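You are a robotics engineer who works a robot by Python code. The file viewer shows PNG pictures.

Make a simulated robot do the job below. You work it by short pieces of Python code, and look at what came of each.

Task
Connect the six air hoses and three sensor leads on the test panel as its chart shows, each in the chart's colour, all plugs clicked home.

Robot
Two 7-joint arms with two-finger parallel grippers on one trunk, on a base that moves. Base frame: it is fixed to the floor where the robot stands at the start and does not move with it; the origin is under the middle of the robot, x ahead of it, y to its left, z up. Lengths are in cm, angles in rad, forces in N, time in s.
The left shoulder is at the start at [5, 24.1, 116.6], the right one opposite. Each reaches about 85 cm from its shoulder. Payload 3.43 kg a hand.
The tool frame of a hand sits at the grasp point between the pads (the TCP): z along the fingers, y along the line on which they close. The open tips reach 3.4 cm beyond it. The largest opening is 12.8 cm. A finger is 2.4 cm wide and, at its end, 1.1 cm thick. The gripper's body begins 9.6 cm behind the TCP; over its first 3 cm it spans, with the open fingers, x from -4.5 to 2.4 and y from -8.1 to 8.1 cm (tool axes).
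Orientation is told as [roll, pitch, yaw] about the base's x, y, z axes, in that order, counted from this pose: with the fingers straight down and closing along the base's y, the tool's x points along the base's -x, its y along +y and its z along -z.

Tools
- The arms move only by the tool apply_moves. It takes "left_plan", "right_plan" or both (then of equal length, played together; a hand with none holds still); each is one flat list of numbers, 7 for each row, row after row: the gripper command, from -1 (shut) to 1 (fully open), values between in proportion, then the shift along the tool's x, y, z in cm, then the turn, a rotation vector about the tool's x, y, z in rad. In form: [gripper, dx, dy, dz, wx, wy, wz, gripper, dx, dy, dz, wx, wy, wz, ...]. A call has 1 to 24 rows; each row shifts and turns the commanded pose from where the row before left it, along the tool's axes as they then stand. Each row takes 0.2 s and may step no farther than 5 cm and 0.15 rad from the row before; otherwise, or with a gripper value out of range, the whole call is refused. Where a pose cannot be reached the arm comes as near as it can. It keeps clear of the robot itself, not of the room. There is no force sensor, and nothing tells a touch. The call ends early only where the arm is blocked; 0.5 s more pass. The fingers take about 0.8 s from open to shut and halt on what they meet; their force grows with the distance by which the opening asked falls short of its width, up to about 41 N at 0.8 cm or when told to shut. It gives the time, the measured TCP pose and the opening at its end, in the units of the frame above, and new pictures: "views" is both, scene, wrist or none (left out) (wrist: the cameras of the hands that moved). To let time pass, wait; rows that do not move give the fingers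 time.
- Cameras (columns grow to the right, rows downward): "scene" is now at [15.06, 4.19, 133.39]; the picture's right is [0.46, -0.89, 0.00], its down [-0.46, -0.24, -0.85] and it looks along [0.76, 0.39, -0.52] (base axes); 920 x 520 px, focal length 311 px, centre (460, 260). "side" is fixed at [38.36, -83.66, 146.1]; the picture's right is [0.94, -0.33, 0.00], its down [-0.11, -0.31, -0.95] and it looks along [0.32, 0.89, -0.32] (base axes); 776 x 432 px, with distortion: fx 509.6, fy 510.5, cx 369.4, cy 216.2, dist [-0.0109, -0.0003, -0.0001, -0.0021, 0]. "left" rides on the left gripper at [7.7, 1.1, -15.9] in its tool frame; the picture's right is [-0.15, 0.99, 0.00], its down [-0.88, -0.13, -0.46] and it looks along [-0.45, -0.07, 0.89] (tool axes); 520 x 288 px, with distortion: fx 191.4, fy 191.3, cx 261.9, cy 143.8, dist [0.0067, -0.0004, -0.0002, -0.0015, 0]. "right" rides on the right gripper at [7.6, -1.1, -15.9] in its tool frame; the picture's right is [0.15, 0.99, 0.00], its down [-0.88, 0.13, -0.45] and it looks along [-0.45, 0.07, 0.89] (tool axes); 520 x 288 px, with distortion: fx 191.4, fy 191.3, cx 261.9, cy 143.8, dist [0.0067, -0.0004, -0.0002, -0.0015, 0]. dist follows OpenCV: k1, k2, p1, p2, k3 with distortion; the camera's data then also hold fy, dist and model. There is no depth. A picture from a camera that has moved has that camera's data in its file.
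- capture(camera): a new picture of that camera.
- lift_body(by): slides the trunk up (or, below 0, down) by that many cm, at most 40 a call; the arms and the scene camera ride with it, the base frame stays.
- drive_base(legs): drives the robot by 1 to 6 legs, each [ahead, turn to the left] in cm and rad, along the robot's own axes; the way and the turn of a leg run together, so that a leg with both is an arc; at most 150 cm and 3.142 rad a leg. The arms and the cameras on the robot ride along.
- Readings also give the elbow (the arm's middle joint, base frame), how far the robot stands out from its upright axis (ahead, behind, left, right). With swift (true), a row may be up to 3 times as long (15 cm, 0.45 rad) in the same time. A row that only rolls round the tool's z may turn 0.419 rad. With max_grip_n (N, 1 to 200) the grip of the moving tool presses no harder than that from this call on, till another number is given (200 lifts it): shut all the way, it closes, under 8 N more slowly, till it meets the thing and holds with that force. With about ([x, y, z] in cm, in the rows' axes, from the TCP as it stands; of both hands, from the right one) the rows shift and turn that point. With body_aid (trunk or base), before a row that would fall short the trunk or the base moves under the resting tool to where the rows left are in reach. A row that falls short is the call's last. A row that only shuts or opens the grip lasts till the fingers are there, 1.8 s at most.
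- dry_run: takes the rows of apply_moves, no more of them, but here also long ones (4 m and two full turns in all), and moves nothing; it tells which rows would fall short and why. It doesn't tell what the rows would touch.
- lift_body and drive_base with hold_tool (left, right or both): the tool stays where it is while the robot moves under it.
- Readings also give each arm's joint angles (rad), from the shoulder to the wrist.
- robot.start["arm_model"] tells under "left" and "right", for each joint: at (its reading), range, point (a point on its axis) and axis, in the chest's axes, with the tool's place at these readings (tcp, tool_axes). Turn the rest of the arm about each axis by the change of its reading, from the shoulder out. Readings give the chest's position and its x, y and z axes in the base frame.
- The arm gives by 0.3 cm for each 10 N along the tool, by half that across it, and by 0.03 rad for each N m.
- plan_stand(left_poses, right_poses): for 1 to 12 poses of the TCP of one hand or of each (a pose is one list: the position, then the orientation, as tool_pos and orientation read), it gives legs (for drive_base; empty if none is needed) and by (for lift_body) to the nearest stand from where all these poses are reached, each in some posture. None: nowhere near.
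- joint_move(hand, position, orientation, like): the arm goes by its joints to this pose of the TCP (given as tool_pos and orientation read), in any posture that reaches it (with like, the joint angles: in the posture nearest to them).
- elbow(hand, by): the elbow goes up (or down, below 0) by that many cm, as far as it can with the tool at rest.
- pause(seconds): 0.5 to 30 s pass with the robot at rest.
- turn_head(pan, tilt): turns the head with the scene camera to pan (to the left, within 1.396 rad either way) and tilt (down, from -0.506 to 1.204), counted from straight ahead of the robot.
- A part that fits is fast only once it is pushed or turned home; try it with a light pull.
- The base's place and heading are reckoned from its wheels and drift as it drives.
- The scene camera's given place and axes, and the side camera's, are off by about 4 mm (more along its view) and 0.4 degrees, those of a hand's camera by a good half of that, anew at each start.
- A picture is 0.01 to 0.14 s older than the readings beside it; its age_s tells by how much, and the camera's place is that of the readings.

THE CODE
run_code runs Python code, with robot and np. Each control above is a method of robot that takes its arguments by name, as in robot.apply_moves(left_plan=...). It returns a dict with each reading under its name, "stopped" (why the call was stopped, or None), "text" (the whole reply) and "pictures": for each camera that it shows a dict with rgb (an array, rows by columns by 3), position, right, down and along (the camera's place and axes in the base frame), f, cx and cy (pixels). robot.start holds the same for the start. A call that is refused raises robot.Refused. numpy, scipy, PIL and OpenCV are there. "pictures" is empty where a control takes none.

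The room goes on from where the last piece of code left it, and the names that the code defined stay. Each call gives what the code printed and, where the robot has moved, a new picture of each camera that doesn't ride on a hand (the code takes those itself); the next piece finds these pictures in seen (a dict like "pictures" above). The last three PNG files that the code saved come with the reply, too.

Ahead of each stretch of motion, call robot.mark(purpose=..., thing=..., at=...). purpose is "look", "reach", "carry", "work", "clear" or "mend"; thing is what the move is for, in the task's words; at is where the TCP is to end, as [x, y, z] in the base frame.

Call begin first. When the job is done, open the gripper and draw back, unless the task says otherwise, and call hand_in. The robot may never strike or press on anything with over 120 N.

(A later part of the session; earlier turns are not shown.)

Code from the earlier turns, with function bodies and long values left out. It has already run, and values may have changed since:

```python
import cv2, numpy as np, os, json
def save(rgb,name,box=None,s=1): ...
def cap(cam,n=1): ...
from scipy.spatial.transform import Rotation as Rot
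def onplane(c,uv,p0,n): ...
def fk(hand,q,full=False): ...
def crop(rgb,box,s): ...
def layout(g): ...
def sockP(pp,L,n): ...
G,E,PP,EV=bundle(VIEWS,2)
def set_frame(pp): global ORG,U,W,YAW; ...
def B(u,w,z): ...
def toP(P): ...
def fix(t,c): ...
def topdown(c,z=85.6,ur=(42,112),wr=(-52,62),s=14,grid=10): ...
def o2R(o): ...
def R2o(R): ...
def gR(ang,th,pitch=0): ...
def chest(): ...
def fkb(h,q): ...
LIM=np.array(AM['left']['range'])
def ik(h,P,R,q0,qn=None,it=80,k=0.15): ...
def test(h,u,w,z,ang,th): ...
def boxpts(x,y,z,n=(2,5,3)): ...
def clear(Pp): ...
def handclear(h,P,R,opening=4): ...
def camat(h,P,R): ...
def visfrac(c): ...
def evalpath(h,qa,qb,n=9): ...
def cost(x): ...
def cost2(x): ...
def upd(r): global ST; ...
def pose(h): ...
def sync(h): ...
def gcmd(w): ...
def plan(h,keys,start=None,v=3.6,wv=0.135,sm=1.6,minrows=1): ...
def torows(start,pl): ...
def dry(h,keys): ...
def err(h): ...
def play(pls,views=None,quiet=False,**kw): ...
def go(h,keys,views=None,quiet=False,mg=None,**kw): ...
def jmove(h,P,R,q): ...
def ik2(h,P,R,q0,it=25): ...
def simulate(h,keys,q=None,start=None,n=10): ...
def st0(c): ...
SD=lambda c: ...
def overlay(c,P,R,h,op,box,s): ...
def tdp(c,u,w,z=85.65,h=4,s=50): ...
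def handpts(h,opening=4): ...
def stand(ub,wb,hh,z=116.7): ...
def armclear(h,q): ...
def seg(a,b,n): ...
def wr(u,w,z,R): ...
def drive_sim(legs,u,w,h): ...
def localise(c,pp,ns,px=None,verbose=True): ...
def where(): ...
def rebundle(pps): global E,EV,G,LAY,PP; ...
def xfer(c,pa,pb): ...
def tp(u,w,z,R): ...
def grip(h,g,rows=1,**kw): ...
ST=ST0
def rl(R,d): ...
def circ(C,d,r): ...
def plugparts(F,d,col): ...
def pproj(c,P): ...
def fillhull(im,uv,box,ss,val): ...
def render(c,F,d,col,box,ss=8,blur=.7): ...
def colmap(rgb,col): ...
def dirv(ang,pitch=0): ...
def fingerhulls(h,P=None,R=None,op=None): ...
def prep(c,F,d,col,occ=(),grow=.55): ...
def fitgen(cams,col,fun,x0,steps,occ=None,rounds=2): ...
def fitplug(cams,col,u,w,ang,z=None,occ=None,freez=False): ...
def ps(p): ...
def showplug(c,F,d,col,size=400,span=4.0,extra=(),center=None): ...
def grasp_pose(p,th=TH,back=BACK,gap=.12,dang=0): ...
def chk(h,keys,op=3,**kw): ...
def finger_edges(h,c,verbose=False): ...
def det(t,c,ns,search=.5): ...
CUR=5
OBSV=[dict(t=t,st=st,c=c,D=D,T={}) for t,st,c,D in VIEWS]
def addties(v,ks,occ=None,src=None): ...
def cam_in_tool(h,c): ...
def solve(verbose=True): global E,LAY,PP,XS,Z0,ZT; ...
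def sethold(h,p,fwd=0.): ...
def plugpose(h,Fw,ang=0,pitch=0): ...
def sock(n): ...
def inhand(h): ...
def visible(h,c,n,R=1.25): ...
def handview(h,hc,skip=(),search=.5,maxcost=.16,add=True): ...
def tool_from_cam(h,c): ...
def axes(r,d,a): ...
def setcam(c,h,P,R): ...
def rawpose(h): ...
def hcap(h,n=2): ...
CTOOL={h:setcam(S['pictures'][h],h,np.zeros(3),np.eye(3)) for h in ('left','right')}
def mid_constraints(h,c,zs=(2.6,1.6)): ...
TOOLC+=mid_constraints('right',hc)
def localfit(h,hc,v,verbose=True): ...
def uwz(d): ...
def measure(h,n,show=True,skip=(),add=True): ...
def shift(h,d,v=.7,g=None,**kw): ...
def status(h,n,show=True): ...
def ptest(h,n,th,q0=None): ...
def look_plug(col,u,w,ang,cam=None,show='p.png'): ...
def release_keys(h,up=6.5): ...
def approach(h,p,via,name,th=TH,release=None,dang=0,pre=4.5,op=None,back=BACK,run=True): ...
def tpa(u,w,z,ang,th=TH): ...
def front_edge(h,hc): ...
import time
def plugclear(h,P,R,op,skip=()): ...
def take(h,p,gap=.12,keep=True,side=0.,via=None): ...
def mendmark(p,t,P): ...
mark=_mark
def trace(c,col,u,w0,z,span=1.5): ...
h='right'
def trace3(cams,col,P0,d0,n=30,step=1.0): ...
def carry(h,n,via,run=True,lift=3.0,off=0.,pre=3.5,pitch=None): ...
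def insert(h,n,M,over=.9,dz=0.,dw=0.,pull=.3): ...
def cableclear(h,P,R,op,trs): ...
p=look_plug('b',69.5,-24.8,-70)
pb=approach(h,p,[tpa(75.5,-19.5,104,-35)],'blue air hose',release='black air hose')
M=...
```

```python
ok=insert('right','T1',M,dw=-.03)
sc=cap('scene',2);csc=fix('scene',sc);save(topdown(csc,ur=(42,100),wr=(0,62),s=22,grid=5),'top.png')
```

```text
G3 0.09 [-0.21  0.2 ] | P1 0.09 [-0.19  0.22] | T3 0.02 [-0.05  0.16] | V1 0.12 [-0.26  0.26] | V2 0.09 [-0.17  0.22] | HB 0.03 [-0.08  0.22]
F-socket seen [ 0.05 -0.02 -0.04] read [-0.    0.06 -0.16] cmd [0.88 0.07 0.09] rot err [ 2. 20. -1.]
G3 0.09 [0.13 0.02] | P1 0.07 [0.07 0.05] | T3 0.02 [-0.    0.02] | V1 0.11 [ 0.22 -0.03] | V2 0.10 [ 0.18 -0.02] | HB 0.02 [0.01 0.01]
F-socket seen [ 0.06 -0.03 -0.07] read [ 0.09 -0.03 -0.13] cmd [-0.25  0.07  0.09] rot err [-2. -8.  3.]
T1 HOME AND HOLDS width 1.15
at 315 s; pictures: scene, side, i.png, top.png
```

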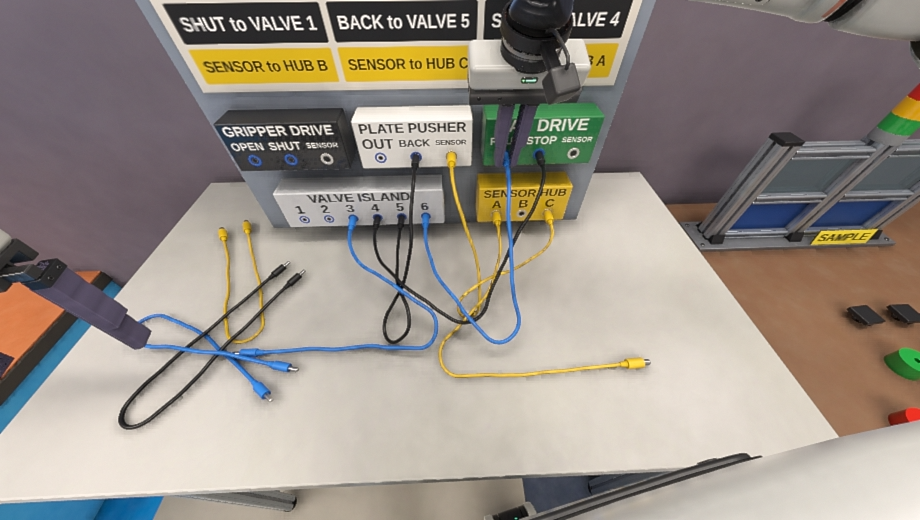

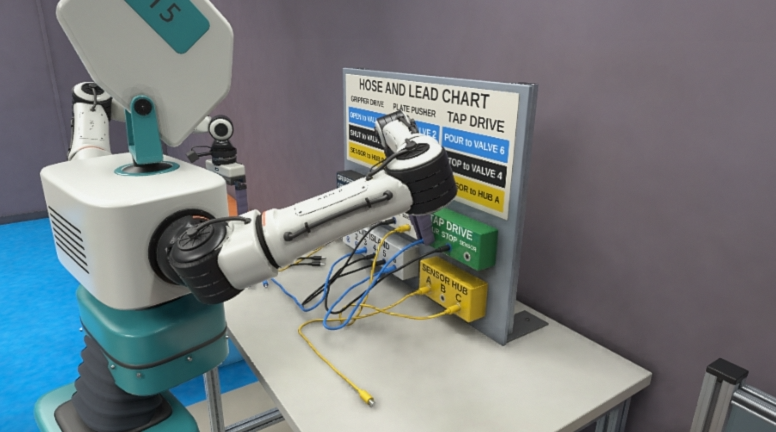

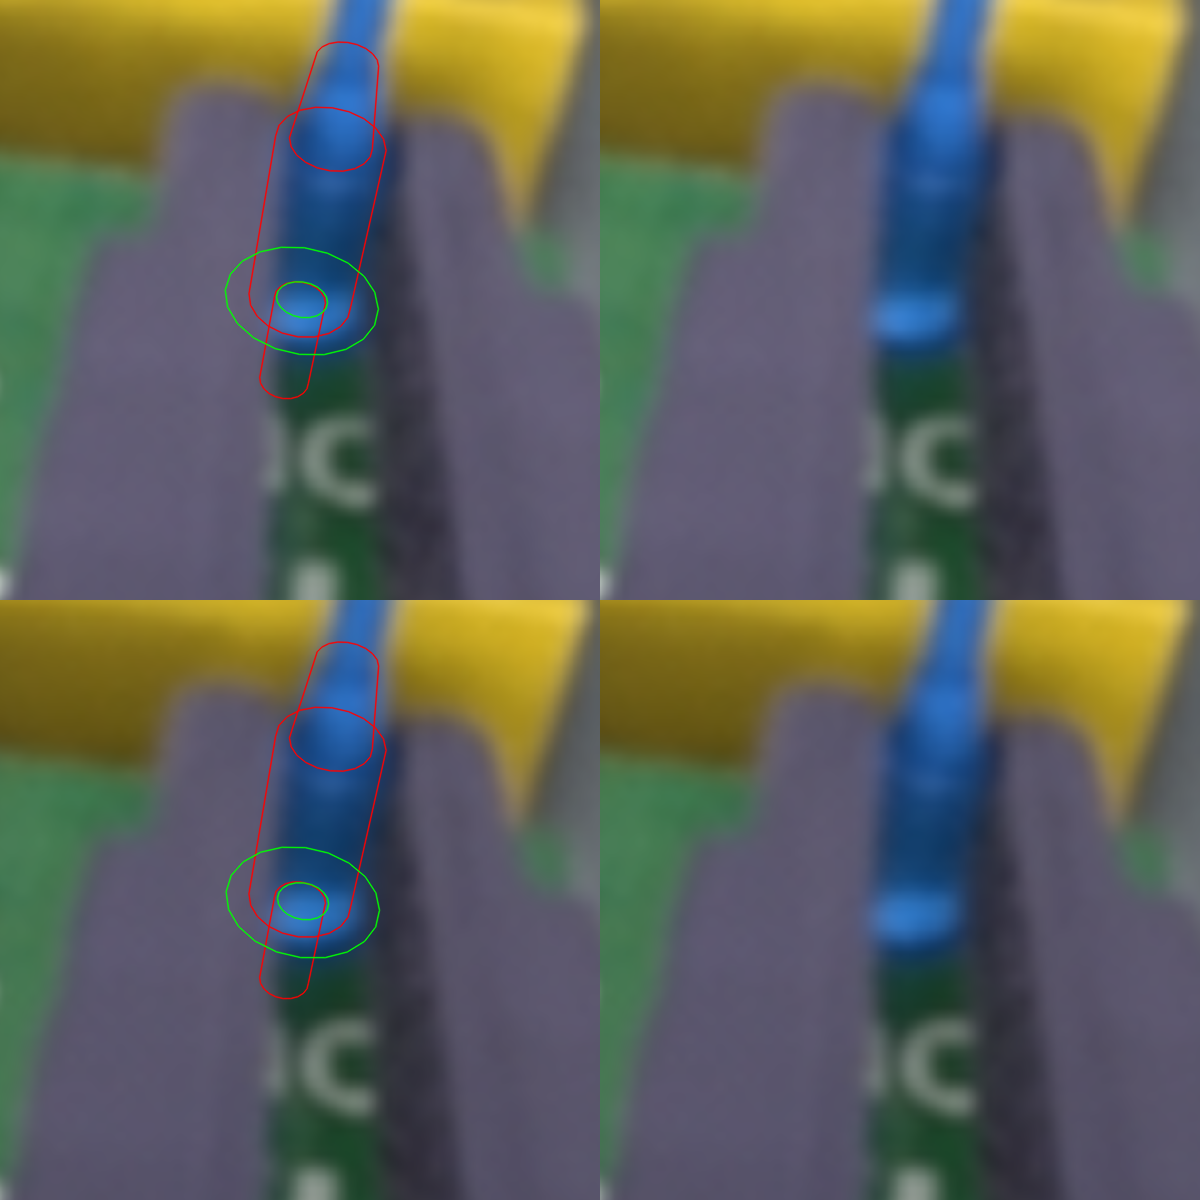

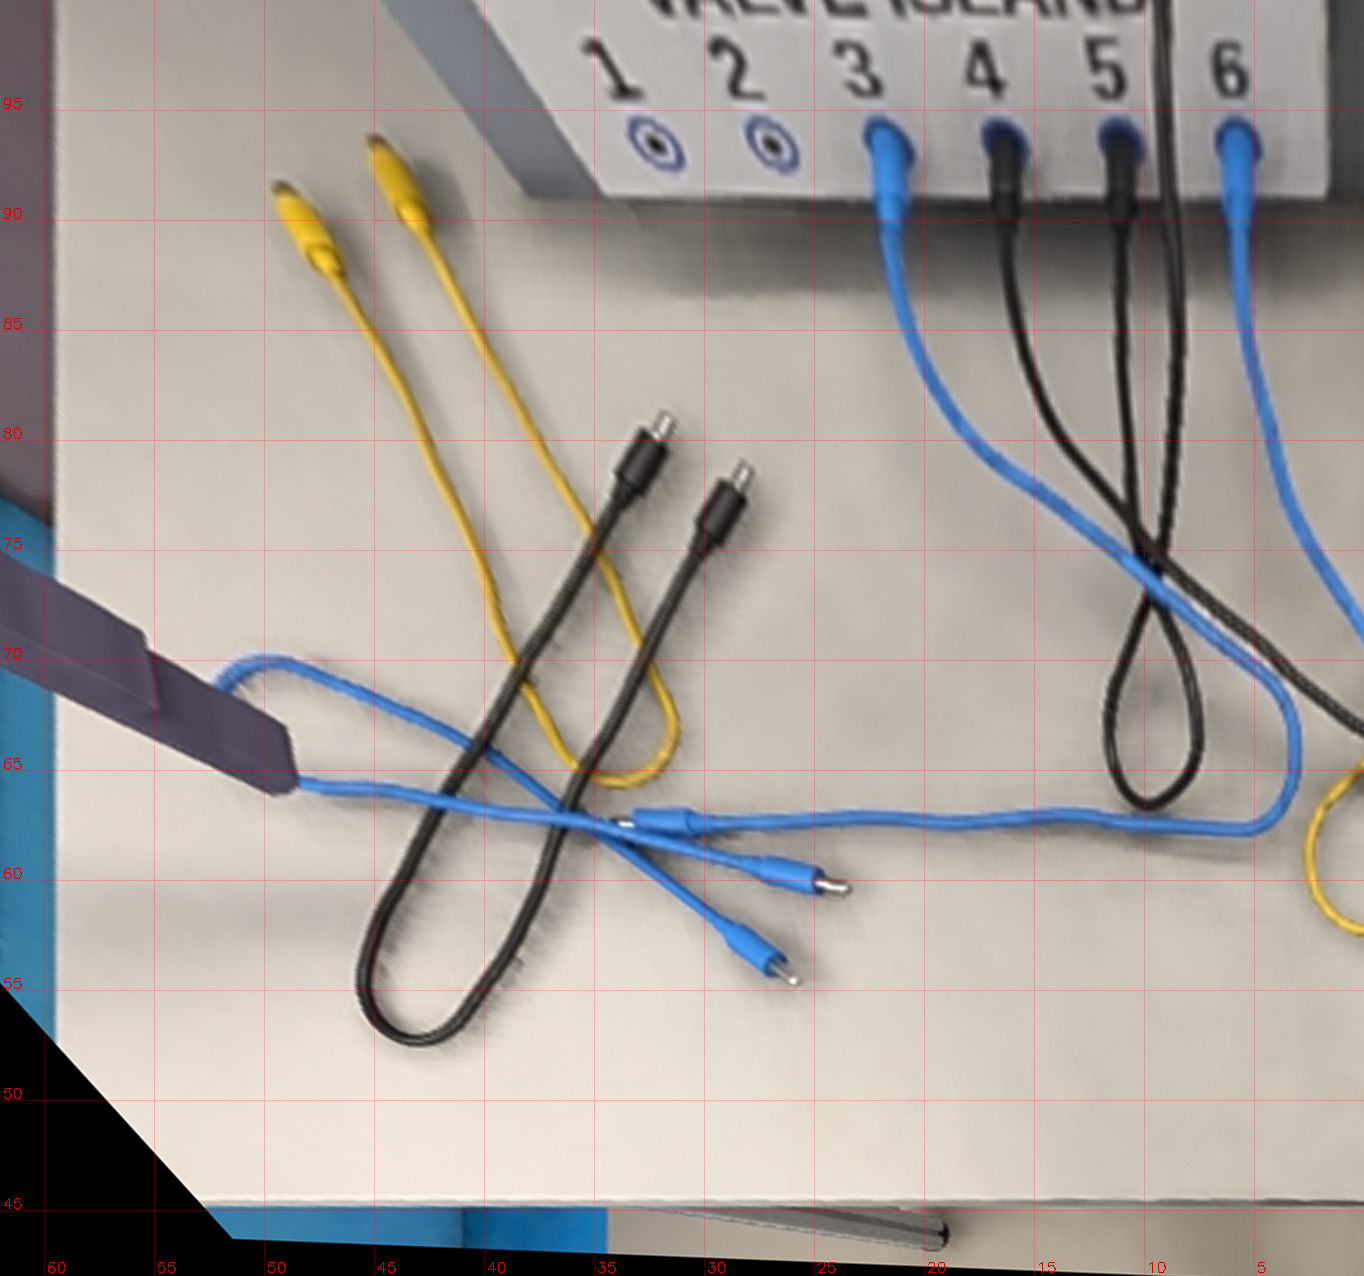

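```python
qr=np.array([1.8,.7,-2.0,1.9,1.4,-1.2,1.3])
for hh in('right','left'):
    P,T=fk(hh,qr);print(hh,P,T.T.round(2).tolist())
def ppose(u,w,z,ang,th):
    R=gR(ang,th);return B(u,w,z)-dirv(ang)*1.35-3.4*R[:,2],R
jobs=[('kL1',77.7,28.7,85.5,-30,20),('V1',87.5,28,91.5,0,20),('kL2',82,31,85.5,-30,20),('G2',87.5,25.5,104,0,20),('bL1',60,25,85.5,-102,39),('V2',87.5,23.4,91.5,0,39),('bL2',56,26.7,85.5,-128,20),('P1',87.5,11.2,104,0,20),('bM2',62.5,33,85.5,90,20),('G1',87.5,31.2,104,0,20),('yL1',90.5,49,85.7,30,25),('G3',87.5,19.8,104,0,25),('yL2',96,46,85.7,20,39),('HBpre',76,-16.5,102,0,39),('HB',87.5,-13.5,91.5,0,39),('HB45',87.5,-13.5,91.5,0,45),('HBpre20',76,-16.5,102,-20,39)]
ST0=ST
for hd in (.21,.05,-.12):
    ST=stand(25.3,-.9,hd);print('heading',hd)
    for j in jobs:
        P,R=ppose(*j[1:]);best=None
        for q7 in(-1.5,0,1.5):
            q,e=ik('left',P,R,np.r_[qr[:6],q7],it=40);q,e=ik2('left',P,R,q,it=30);m=np.minimum(q-LIM[:,0],LIM[:,1]-q).min()
            if best is None or (e-m*.1)<best[0]: best=(e-m*.1,q,e,m)
        print('  %-7s'%j[0],best[1],'err %.2f margin %.2f arm %.1f'%(best[2],best[3],armclear('left',best[1])))
ST=ST0
```

```text
right [ 48.48 -18.39 -27.34] [[-0.97, 0.06, -0.24], [0.07, 1.0, -0.02], [0.24, -0.04, -0.97]]
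left [ 48.49  18.41 -27.33] [[-0.97, -0.06, -0.24], [-0.07, 1.0, 0.02], [0.24, 0.04, -0.97]]
heading 0.21
  kL1     [ 1.66  0.79 -1.88  1.62  1.59 -0.98  0.09] err 0.00 margin 0.69 arm 13.0
  V1      [ 1.72  0.46 -1.83  1.24  1.57 -1.14  0.59] err 0.00 margin 0.74 arm 6.5
  kL2     [ 1.63  0.7  -1.86  1.38  1.7  -0.99 -0.09] err 0.00 margin 0.71 arm 8.8
  G2      [ 1.94  0.38 -1.8   1.15  1.74 -1.33  0.55] err 0.00 margin 0.68 arm 9.6
  bL1     [ 1.53  1.04 -1.84  1.65  2.24 -1.21 -1.61] err 0.00 margin 0.62 arm 19.2
  V2      [ 1.6   0.59 -1.74  1.66  0.99 -1.02  1.07] err 0.00 margin 0.83 arm 12.5
  bL2     [ 1.72  0.97 -1.95  1.87  1.94 -1.32 -1.65] err 0.00 margin 0.62 arm 19.0
  P1      [ 1.92  0.08 -1.74  1.05  1.7  -1.37  0.77] err 0.00 margin 0.48 arm 9.6
  bM2     [ 1.7   0.66 -1.92  1.94  1.4  -1.59  2.64] err 0.00 margin 0.36 arm 19.0
  G1      [ 1.94  0.47 -1.81  1.12  1.75 -1.33  0.42] err 0.00 margin 0.68 arm 9.6
  yL1     [ 1.54  0.5  -1.79  0.79  1.44 -1.03  0.69] err 0.00 margin 0.75 arm 5.7
  G3      [ 1.94  0.34 -1.78  1.29  1.63 -1.26  0.75] err 0.00 margin 0.74 arm 11.8
  yL2     [ 1.47  0.51 -1.75  0.89  1.19 -0.78  0.75] err 0.00 margin 0.82 arm 4.3
  HBpre   [ 1.85 -0.4  -1.59  1.24  1.17 -1.48  1.55] err 5.07 margin 0.00 arm 24.4
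  HB      [ 1.46 -0.4  -1.59  0.83  0.84 -1.26  1.24] err 7.80 margin 0.00 arm 9.3
  HB45    [ 1.4  -0.4  -1.59  0.94  0.66 -1.28  1.33] err 5.23 margin 0.00 arm 12.2
  HBpre20 [ 1.85 -0.27 -1.61  1.46  1.2  -1.25  1.29] err 0.00 margin 0.13 arm 25.4
heading 0.05
  kL1     [ 1.69  1.06 -1.91  1.79  1.52 -0.98  0.17] err 0.00 margin 0.65 arm 13.0
  V1      [ 1.76  0.74 -1.85  1.46  1.5  -1.16  0.7 ] err 0.00 margin 0.72 arm 6.5
  kL2     [ 1.67  0.98 -1.9   1.57  1.63 -0.98 -0.  ] err 0.00 margin 0.67 arm 8.8
  G2      [ 2.    0.65 -1.84  1.38  1.69 -1.35  0.66] err 0.00 margin 0.65 arm 9.6
  bL1     [ 1.6   1.31 -1.93  1.8   2.23 -1.17 -1.6 ] err 0.00 margin 0.64 arm 19.2
  V2      [ 1.7   0.82 -1.87  1.83  0.96 -1.01  1.2 ] err 0.00 margin 0.68 arm 12.5
  bL2     [ 1.8   1.23 -2.04  2.02  1.89 -1.31 -1.61] err 0.00 margin 0.49 arm 19.0
  P1      [ 1.97  0.33 -1.79  1.3   1.68 -1.37  0.9 ] err 0.00 margin 0.64 arm 9.6
  bM2     [ 1.73  0.9  -1.96  2.1   1.38 -1.61  2.72] err 0.00 margin 0.28 arm 19.0
  G1      [ 2.    0.75 -1.86  1.35  1.7  -1.35  0.53] err 0.00 margin 0.66 arm 9.6
  yL1     [ 1.63  0.82 -1.93  1.09  1.43 -1.    0.84] err 0.00 margin 0.63 arm 5.7
  G3      [ 2.    0.59 -1.84  1.5   1.6  -1.29  0.86] err 0.00 margin 0.72 arm 11.8
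  yL2     [ 1.47  0.83 -1.74  1.16  1.07 -0.82  0.91] err 0.00 margin 0.82 arm 4.3
  HBpre   [ 1.83 -0.31 -1.59  1.38  1.15 -1.57  1.65] err 0.00 margin 0.09 arm 26.4
  HB      [ 1.5  -0.27 -1.62  1.06  0.86 -1.34  1.39] err 0.00 margin 0.13 arm 12.5
  HB45    [ 1.42 -0.25 -1.6   1.15  0.65 -1.39  1.45] err 0.00 margin 0.15 arm 14.4
  HBpre20 [ 1.85 -0.1  -1.62  1.6   1.17 -1.33  1.4 ] err 0.00 margin 0.30 arm 25.4
heading -0.12
  kL1     [ 1.74  1.37 -1.95  1.94  1.45 -1.01  0.2 ] err 0.00 margin 0.57 arm 13.0
  V1      [ 1.8   1.04 -1.87  1.66  1.43 -1.2   0.77] err 0.00 margin 0.70 arm 6.5
  kL2     [ 1.73  1.29 -1.94  1.74  1.56 -1.    0.05] err 0.00 margin 0.62 arm 8.8
  G2      [ 2.09  0.94 -1.9   1.59  1.64 -1.4   0.74] err 0.00 margin 0.60 arm 9.6
  bL1     [ 1.67  1.62 -2.    1.92  2.17 -1.19 -1.6 ] err 0.00 margin 0.56 arm 19.2
  V2      [ 1.75  1.1  -1.92  2.    0.9  -1.06  1.25] err 0.00 margin 0.51 arm 12.5
  bL2     [ 1.9   1.56 -2.11  2.15  1.81 -1.39 -1.58] err 0.00 margin 0.36 arm 19.0
  P1      [ 2.04  0.6  -1.85  1.52  1.65 -1.4   1.02] err 0.00 margin 0.61 arm 9.6
  bM2     [ 1.76  1.18 -2.01  2.25  1.33 -1.65  2.77] err 0.00 margin 0.23 arm 19.0
  G1      [ 2.11  1.04 -1.92  1.55  1.64 -1.41  0.6 ] err 0.00 margin 0.60 arm 9.6
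  yL1     [ 1.72  1.14 -2.01  1.3   1.36 -1.    0.92] err 0.00 margin 0.55 arm 5.7
  G3      [ 2.08  0.86 -1.9   1.7   1.56 -1.34  0.94] err 0.00 margin 0.67 arm 11.8
  yL2     [ 1.63  1.12 -1.99  1.37  1.05 -0.77  1.05] err 0.00 margin 0.57 arm 4.3
  HBpre   [ 1.89 -0.12 -1.67  1.55  1.22 -1.59  1.79] err 0.00 margin 0.28 arm 24.6
  HB      [ 1.5  -0.03 -1.62  1.3   0.84 -1.44  1.51] err 0.00 margin 0.37 arm 12.5
  HB45    [ 1.42 -0.02 -1.58  1.37  0.63 -1.5   1.55] err 0.00 margin 0.38 arm 14.4
  HBpre20 [ 1.85  0.08 -1.63  1.76  1.15 -1.41  1.51] err 0.00 margin 0.49 arm 22.7
at 315 s; pictures: none, as the robot has not moved
```

```python
g=gcmd(3.1);keys=release_keys(h)+[(*tpa(76,-16,108,-18),g),(*tpa(69,-27,100,-45),g)]
if chk(h,keys,3.1):
    mark('clear','blue air hose',keys[-1][0]);grip(h,gcmd(2.8),quiet=True);go(h,keys)
    Pl=pose('left')[0];c0=chest()[0];Rz=Rot.from_rotvec([0,0,-.29]).as_matrix();Pn=c0+Rz@(Pl-c0);print('left hand after',toP(Pn))
    mark('reach','black air hose',Pn)
    r=robot.drive_base(legs=[[0,-.29]]);upd(r);print(r['text'][:300]);print(where())
```

```text
rows 12 clear 0.7 q [ 2.43  1.14 -2.17  2.29  1.63 -1.66  2.03] margin 0.22 err 0.00
right t=318.9 tcp [ 67.97 -26.34 102.91] err [-0.2  -0.16 -0.28] [-6. -1.  2.] w 3.07 q [ 2.17  1.2  -1.9   2.3   1.56 -1.76  2.03] chest z 116.81
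left hand after [69.31 32.96 99.97]
time_s: 320.6
left_tool_pos: [59.87, 48.28, 99.92]
left_orientation: [0.0, 0.0, 0.163]
left_width: 12.82
left_joint angles: [-0.508, 2.14, 0.424, 1.878, 2.007, -1.292, 0.506]
left_elbow: [31.75, 56.42, 130.88]
right_tool_pos: [66.65, -22.51, 102.9]
right_orientation: [0.005, -0.348, -0.836]
right_wi
[ 25.11  -1.02 116.81  -0.08]
at 321 s; pictures: scene, side
```

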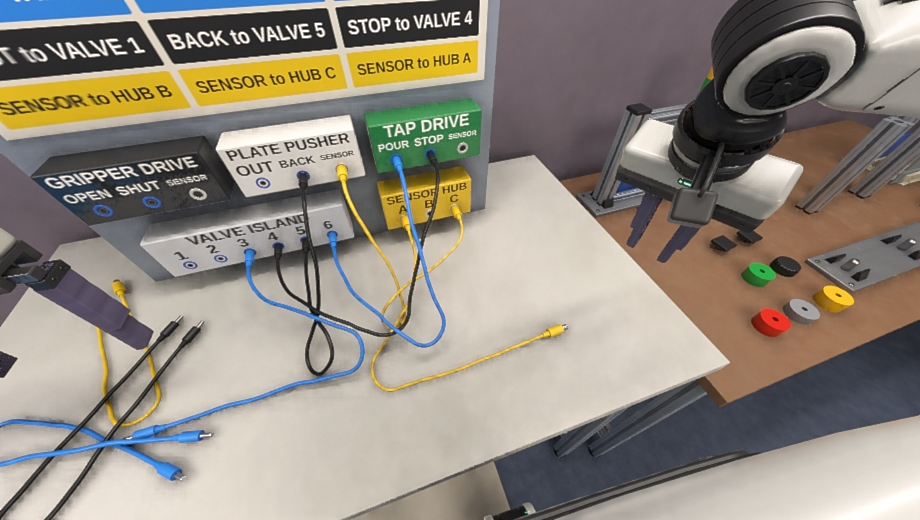

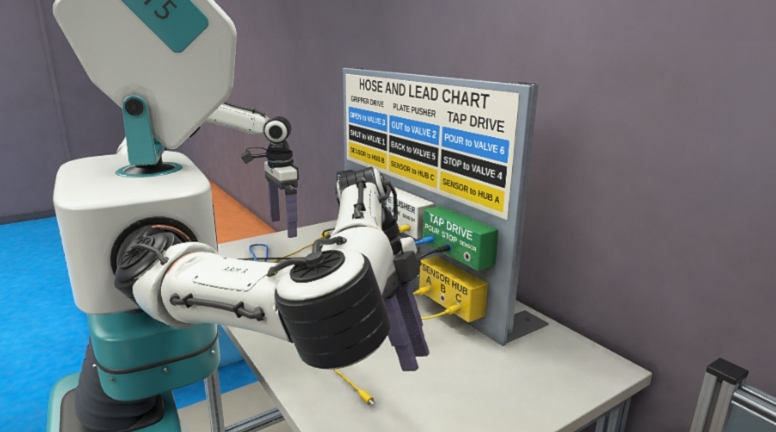

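```python
sync('left');sync('right')
scA=cap('scene',3)
ns=['G1','G2','G3','P1','T3','V1','V2']
ppA,DA=localise(scA,PP[CUR],ns)
mark('look','test panel',pose('left')[0]);r=robot.turn_head(pan=.25,tilt=.85);upd(r)
scB=cap('scene',3);ppB,DB=localise(scB,ppA,ns)
print(PP[CUR])
hl=hcap('left',3);save(hl['rgb'],'h.png',s=2.5)
```

```text
panel [83.2262, 25.4169, 0.2379] res [0.09 0.06 0.07 0.19 0.05 0.21 0.07]
panel [83.139, 25.4715, 0.2369] res [0.17 0.03 0.05 0.18 0.09 0.13 0.04]
[83.15 25.65  0.24]
at 322 s; pictures: scene, side, h.png
```

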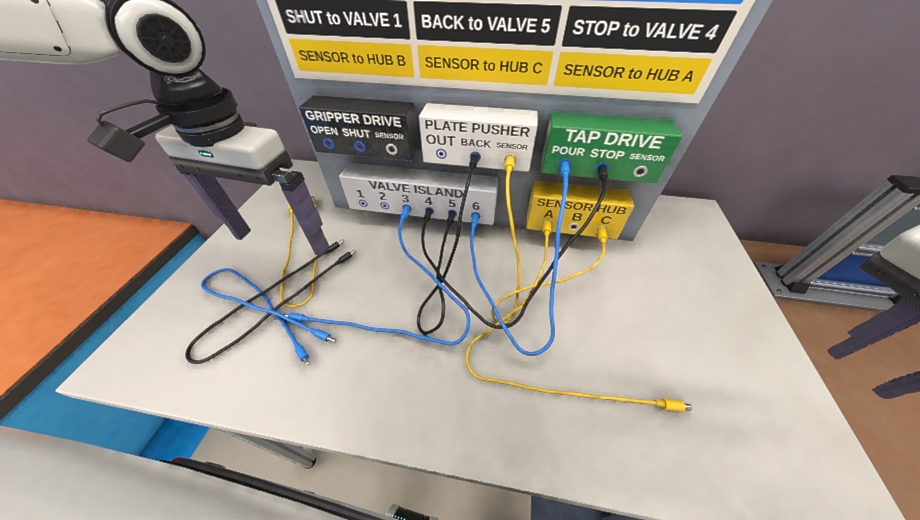

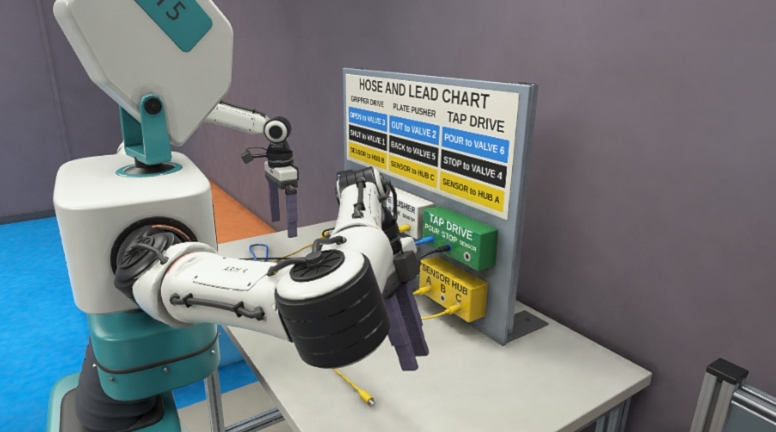

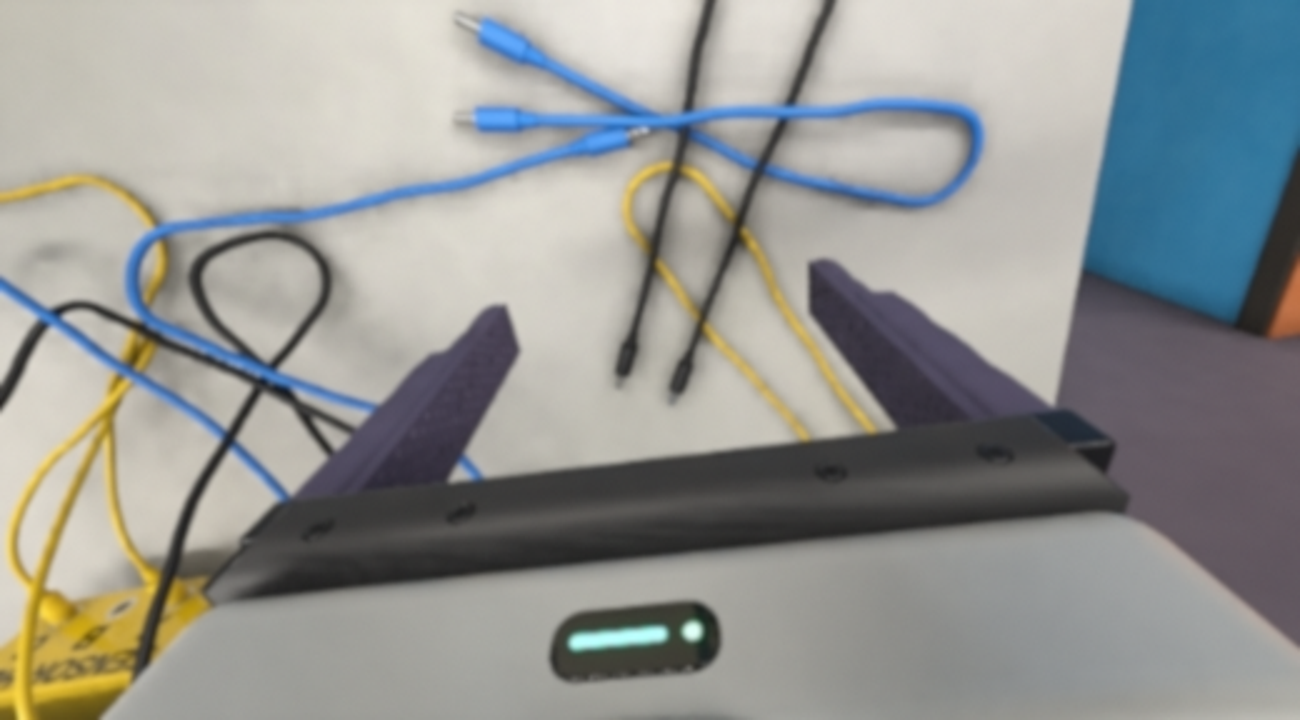

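```python
PP=np.vstack([PP,ppB]);CUR=6;set_frame(PP[CUR])
hr=hcap('right',4);hl=hcap('left',4)
def screw(c,px):
    g=cv2.GaussianBlur(c['rgb'].astype(np.float32).mean(-1),(0,0),.5);bg=cv2.medianBlur(c['rgb'].mean(-1).astype(np.uint8),15).astype(np.float32);d=bg-g
    p=np.array(px,float)/2.5
    for i in range(8):
        xs,ys=np.meshgrid(np.arange(int(p[0])-10,int(p[0])+11),np.arange(int(p[1])-7,int(p[1])+8));k=np.maximum(d[ys,xs]-2,0)*((((xs+.5-p[0])/8.5)**2+((ys+.5-p[1])/6)**2)<1)
        p=np.array([(k*(xs+.5)).sum(),(k*(ys+.5)).sum()])/k.sum()
    return p
SR=[screw(hr,p) for p in((342,466),(503,483),(866,524),(1005,538))];SL=[screw(hl,p) for p in((318,528),(459,511),(830,470),(993,454))]
for hh,S_ in(('right',SR),('left',SL)):
    ct=fix(hh,CTOOL[hh]);print(hh,[np.round(onplane(ct,p,np.array([2.4,0,0]),np.array([1.,0,0])),3).tolist() for p in S_])
ims=[]
for c,S_ in((hr,SR),(hl,SL)):
    im=crop(c['rgb'],(80,150,460,290),4).copy()
    for p in S_: cv2.drawMarker(im,tuple(((p-[80,150])*4).round().astype(int)),(255,0,0),cv2.MARKER_CROSS,8,1)
    ims.append(im)
save(np.vstack(ims),'h.png')
```

```text
right [[2.4, -5.16, -10.563], [2.4, -2.885, -10.616], [2.4, 2.839, -10.568], [2.4, 5.145, -10.491]]
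left [[2.4, -5.331, -10.033], [2.4, -2.869, -10.053], [2.4, 3.085, -10.079], [2.4, 5.532, -10.057]]
at 322 s; pictures: h.png
```

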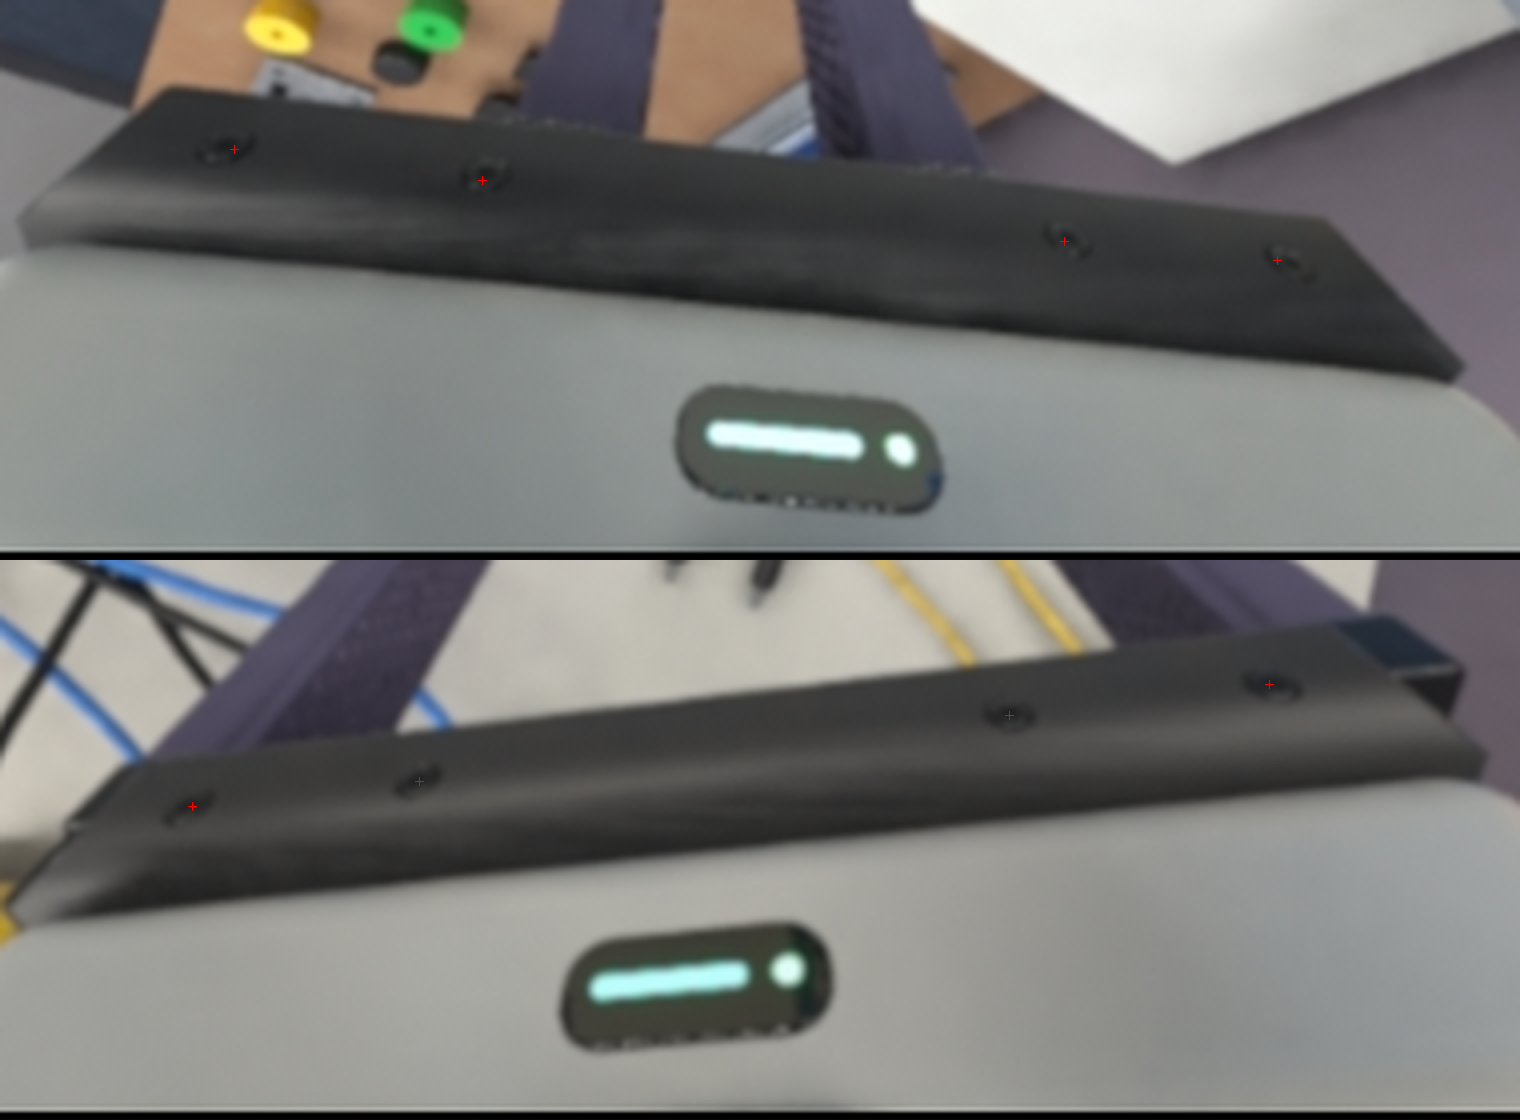

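```python
SR=np.array([(226,149),(485,175),(1067,241),(1290,262)])/4+[80,150];SL=np.array([(190,248),(418,221),(1010,156),(1272,126)])/4+[80,150]
ct=fix('right',CTOOL['right']);X=np.array([onplane(ct,p,np.array([2.4,0,0]),np.array([1.,0,0])) for p in SR]);print(X.round(3).tolist())
a=(X[3,1]-X[0,1])/2;b=(X[2,1]-X[1,1])/2;zs=X[:,2].mean()
for p,y in zip(SL,(-a,-b,b,a)):
    A=np.array([2.4,y,zs])
    TOOLC.append(('left',CTOOL['left'],p,A,np.array([0,1.,0]),1.0));TOOLC.append(('left',CTOOL['left'],p,A,np.array([0,0,1.]),1.0))
vA=dict(t='scene',st=CUR,c=scA,D=DA,T={});vB=dict(t='scene',st=CUR,c=scB,D=DB,T={});vL=dict(t='left',st=CUR,c=hl,D={},T={})
cB=fix('scene',scB);PL2={'bL1b':fitplug([cB],'b',60,26,-102),'bL2b':fitplug([cB],'b',56.7,27.7,-128),'kL1b':fitplug([cB],'k',76.7,29.3,-30),'kL2b':fitplug([cB],'k',79,33,-30)}
for k,v in PL2.items(): print(k,ps(v))
addties(vB,list(PL2),src=PL2);addties(vA,['bL1b','bL2b'],src=PL2);addties(vL,list(PL2),src=PL2)
OBSV+=[vA,vB,vL];t0=time.time();solve();print(time.time()-t0)
```

```text
[[2.4, -5.22, -10.58], [2.4, -2.881, -10.548], [2.4, 2.872, -10.559], [2.4, 5.284, -10.497]]
bL1b b u=60.27 w=26.05 z=85.52 ang=-104.3 score=0.988
bL2b b u=56.89 w=27.74 z=85.52 ang=-128.0 score=0.982
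kL1b k u=76.67 w=29.20 z=85.52 ang=-31.4 score=0.920
kL2b k u=78.84 w=32.90 z=85.52 ang=-35.0 score=0.718
bL1b 0.00 -0.01 0.99 | bL2b 0.00 0.00 0.98 | kL1b 0.00 -0.00 0.92 | kL2b -0.00 -0.00 0.72 | 
bL1b 0.06 -0.11 0.99 | bL2b 0.05 -0.08 0.98 | 
bL1b -0.22 0.20 0.99 | bL2b -0.23 0.14 0.99 | kL1b -0.42 0.34 0.98 | kL2b -0.29 0.13 0.99 | 
Z0 91.48(0.08) ZT 84.91(0.08) panel [83.1435, 25.4585, 0.2383] [0.0774, 0.0784, 0.0016]
[[ 0.08 -0.17  0.24  4.03 -2.6   2.12]
 [ 0.11  0.34  0.6  -3.26 -2.86 -3.08]
 [-0.1   0.29 -0.14 -1.96 -1.38  0.41]
 [-0.26 -0.01 -0.31 -5.27  2.7  -1.04]]
rms/sigma [0.5, 0.7, 0.5, 0.4, 0.5, 0.5, 0.4, 0.6, 0.6, 0.4, 0.8, 0.2, 0.1, 0.3, 0.1, 0.1, 0.2, 0.2, 0.4, 0.4, 0.4, 0.3, 0.3, 0.7, 0.5, 0.5, 0.3] [-0.3  0.2 -0.6  0.1  0.1  0.  -0.1 -0.6 -0.8 -0.8 -0.8 -0.9  0.2  1.2  0.2 -0.1  0.4  0.1 -0.2 -0.2 -0.1  0.1]
scene [-0.01  0.02 -0.01 -0.14 -0.19  0.08]
scene [ 0.02 -0.01  0.01  0.12  0.23 -0.25]
left [-0.    0.01  0.   -0.32 -0.18  0.38]
51.952128410339355
at 322 s; pictures: none, as the robot has not moved
```

```python
h='left';sync('left');sync('right')
headc=np.array(cB['position'])-np.array(cB['along'])*6
pk=look_plug('k',76.7,29.2,-31,cam=fix('scene',scB))
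Pg,Rg=grasp_pose(pk,20,1.4);q0=np.array(ST['left_joint angles'])
seq=[(Pg-4.5*Rg[:,2],Rg),ppose(87.5,28,91.5,0,20),ppose(87.5,25.5,104,0,20),ppose(60,25,85.5,-102,39),ppose(87.5,23.4,91.5,0,39),ppose(62.5,33,85.5,90,20),ppose(87.5,-13.5,91.5,0,39)]
q=q0
for k in seq:
    q,mm,em=simulate(h,[k],q,fkb(h,q)[:2]);print('cart',q,'%.2f %.2f'%(mm,em),toP(fkb(h,q)[2][3]))
d=dry(h,seq[:3])
Pj,Rj=tpa(73,31.5,97,-25,20)
for qq in([1.74,1.3,-1.95,1.9,1.45,-1.0,.2],[1.3,1.3,-1.4,1.9,1.5,-1.1,.2],[.9,1.4,-1.0,1.9,1.5,-1.2,.2]):
    qj,e=ik(h,Pj,Rj,qq,qn=np.array(qq));print(qj,'%.2f'%e,np.round(evalpath(h,q0,qj,15),1),toP(fkb(h,qj)[2][3]))
```

```text
scene k u=76.66 w=29.25 z=85.51 ang=-31.0 score=0.921
cart [-0.68  1.97  0.43  1.96  1.72 -0.85  0.12] 0.45 0.00 [ 43.6   50.15 125.62]
cart [-0.94  2.38  0.61  1.61  1.79 -0.84  0.74] 0.19 0.00 [ 53.19  41.75 129.2 ]
cart [-0.83  2.37  0.87  1.53  1.87 -1.19  0.68] 0.19 0.00 [ 51.68  41.69 131.55]
cart [-0.75  1.66  0.36  1.88  2.25 -1.12 -1.65] 0.32 0.00 [ 38.01  53.17 118.  ]
cart [-0.94  2.34  0.6   1.96  0.98 -0.74  1.52] 0.21 0.00 [ 52.66  42.72 128.56]
cart [-0.92  2.27  0.56  2.21  1.51 -1.28  2.81] 0.19 0.00 [ 51.24  44.34 128.07]
cart [-1.15  2.57  1.17  1.69  1.07 -1.27  1.95] 0.00 36.45 [ 58.08  36.1  127.08]
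dry left every row is in reach
[ 1.94  1.43 -1.78  2.04  1.6  -1.35  0.25] 0.00 [11.  10.9 92.7 41.8 27. ] [ 40.26  52.6  118.65]
[ 1.46  1.43 -1.26  2.04  1.56 -1.42  0.25] 0.00 [ 9.9 10.9 94.  41.8 23.6] [ 40.6   52.56 116.7 ]
[ 1.09  1.39 -0.85  2.04  1.52 -1.49  0.25] 0.00 [ 8.7 10.9 94.8 41.6 20.7] [ 41.01  52.37 114.76]
at 322 s; pictures: scene, side, p.png
```

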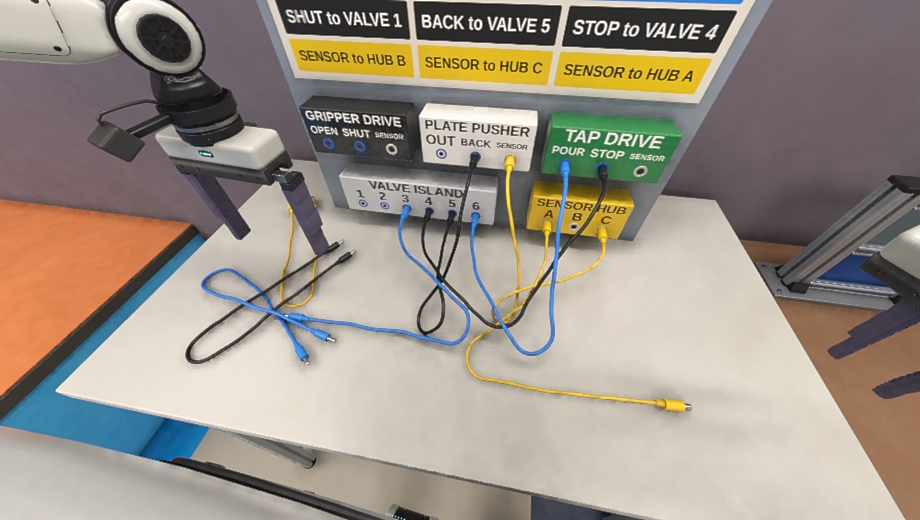

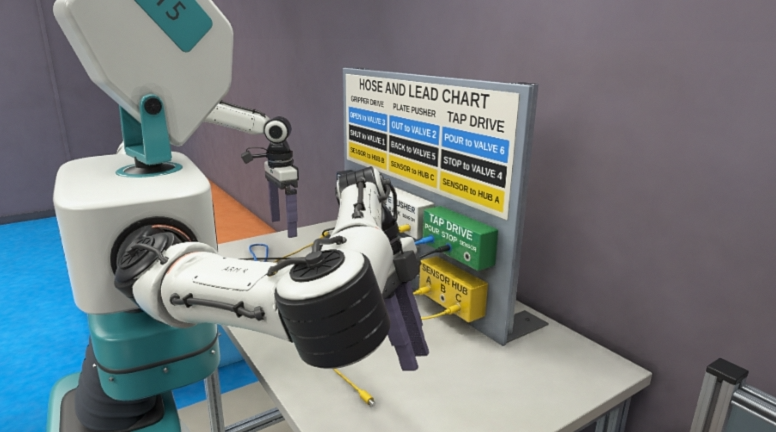

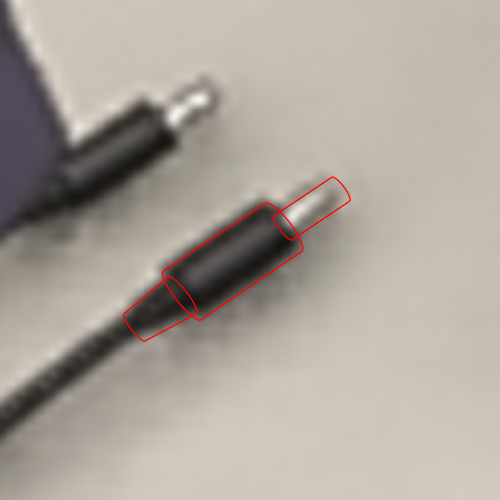

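```python
qj,e=ik(h,Pj,Rj,[1.3,1.3,-1.4,1.9,1.5,-1.1,.2],qn=np.array([1.3,1.3,-1.4,1.9,1.5,-1.1,.2]))
mark('reach','black air hose',Pg);jmove(h,Pj,Rj,qj)
hc1=hcap(h,3);v1=handview(h,hc1);addties(v1,list(PL2),src=PL2,occ=fingerhulls(h));save(hc1['rgb'],'h.png',s=2.5)
if v1 not in OBSV: OBSV.append(v1)
pb=approach(h,pk,[],'black air hose',op=2.7,back=1.4)
```

```text
left t 326.0 [ 71.98  31.98 100.25] (array([ 0.03, -0.01,  0.06]), array([-0.,  0., -0.])) [1.332, 1.419, -1.117, 2.039, 1.546, -1.443, 0.26]
V1 0.02 [0.   0.08] | V2 0.03 [0.01 0.12]
bL1b 0.03 -0.03 0.99 | Traceback (most recent call last):
  File "code62", line 8, in addties
    p=(src or PL)[k];q=fitplug([c],p['col'],p['u'],p['w'],p['ang'],occ=[occ] if occ else None)
                       ~~~~~~~^^^^^^^^^^^^^^^^^^^^^^^^^^^^^^^^^^^^^^^^^^^^^^^^^^^^^^^^^^^^^^^^
  File "code59", line 67, in fitplug
    x,sc=fitgen(cams,col,fun,[u,w,ang/20]+([z] if freez else []),[.4,.4,.4]+([.3] if freez else []),occ)
         ~~~~~~^^^^^^^^^^^^^^^^^^^^^^^^^^^^^^^^^^^^^^^^^^^^^^^^^^^^^^^^^^^^^^^^^^^^^^^^^^^^^^^^^^^^^^^^^
  File "code59", line 55, in fitgen
    F,d=fun(x);pr=[prep(c,F,d,col,(occ[i] if occ else ()),grow=.8 if rd==0 else .45) for i,c in enumerate(cams)]
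                   ~~~~^^^^^^^^^^^^^^^^^^^^^^^^^^^^^^^^^^^^^^^^^^^^^^^^^^^^^^^^^^^^^
  File "code59", line 44, in prep
    m=np.zeros((box[3]-box[1],box[2]-box[0]),np.uint8)
ValueError: negative dimensions are not allowed
at 326 s; pictures: scene, side
```

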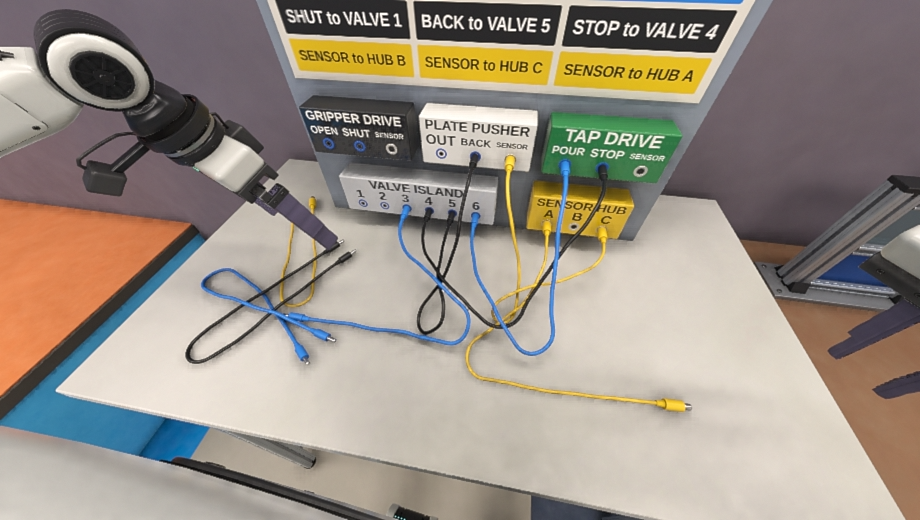

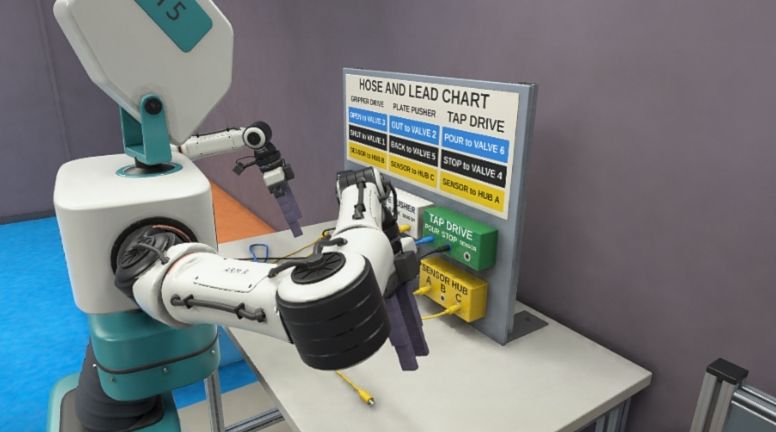

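```python
addties(v1,['kL1b','kL2b'],src=PL2,occ=fingerhulls(h))
pb=approach(h,pk,[(Pg-6.5*Rg[:,2],Rg,1.6)],'black air hose',op=2.7,back=1.4)
print(ST['left_width'])
```

```text
kL1b 0.01 0.11 0.98 | kL2b 0.14 -0.10 0.99 | 
rows 6 clear 9.1 q [ 1.2   1.35 -1.21  1.96  1.45 -1.25  0.13] margin 0.48 err 0.00
left t=328.2 tcp [74.15 30.65 92.95] err [-0.02 -0.1   0.09] [-1.  0.  3.] w 2.76 q [ 1.22  1.35 -1.23  1.97  1.45 -1.25  0.14] chest z 116.94
hand  k u=76.58 w=29.35 z=85.51 ang=-28.2 score=0.949 diff [-0.05  0.15  0.  ]
2.76
at 328 s; pictures: scene, side, p.png
```

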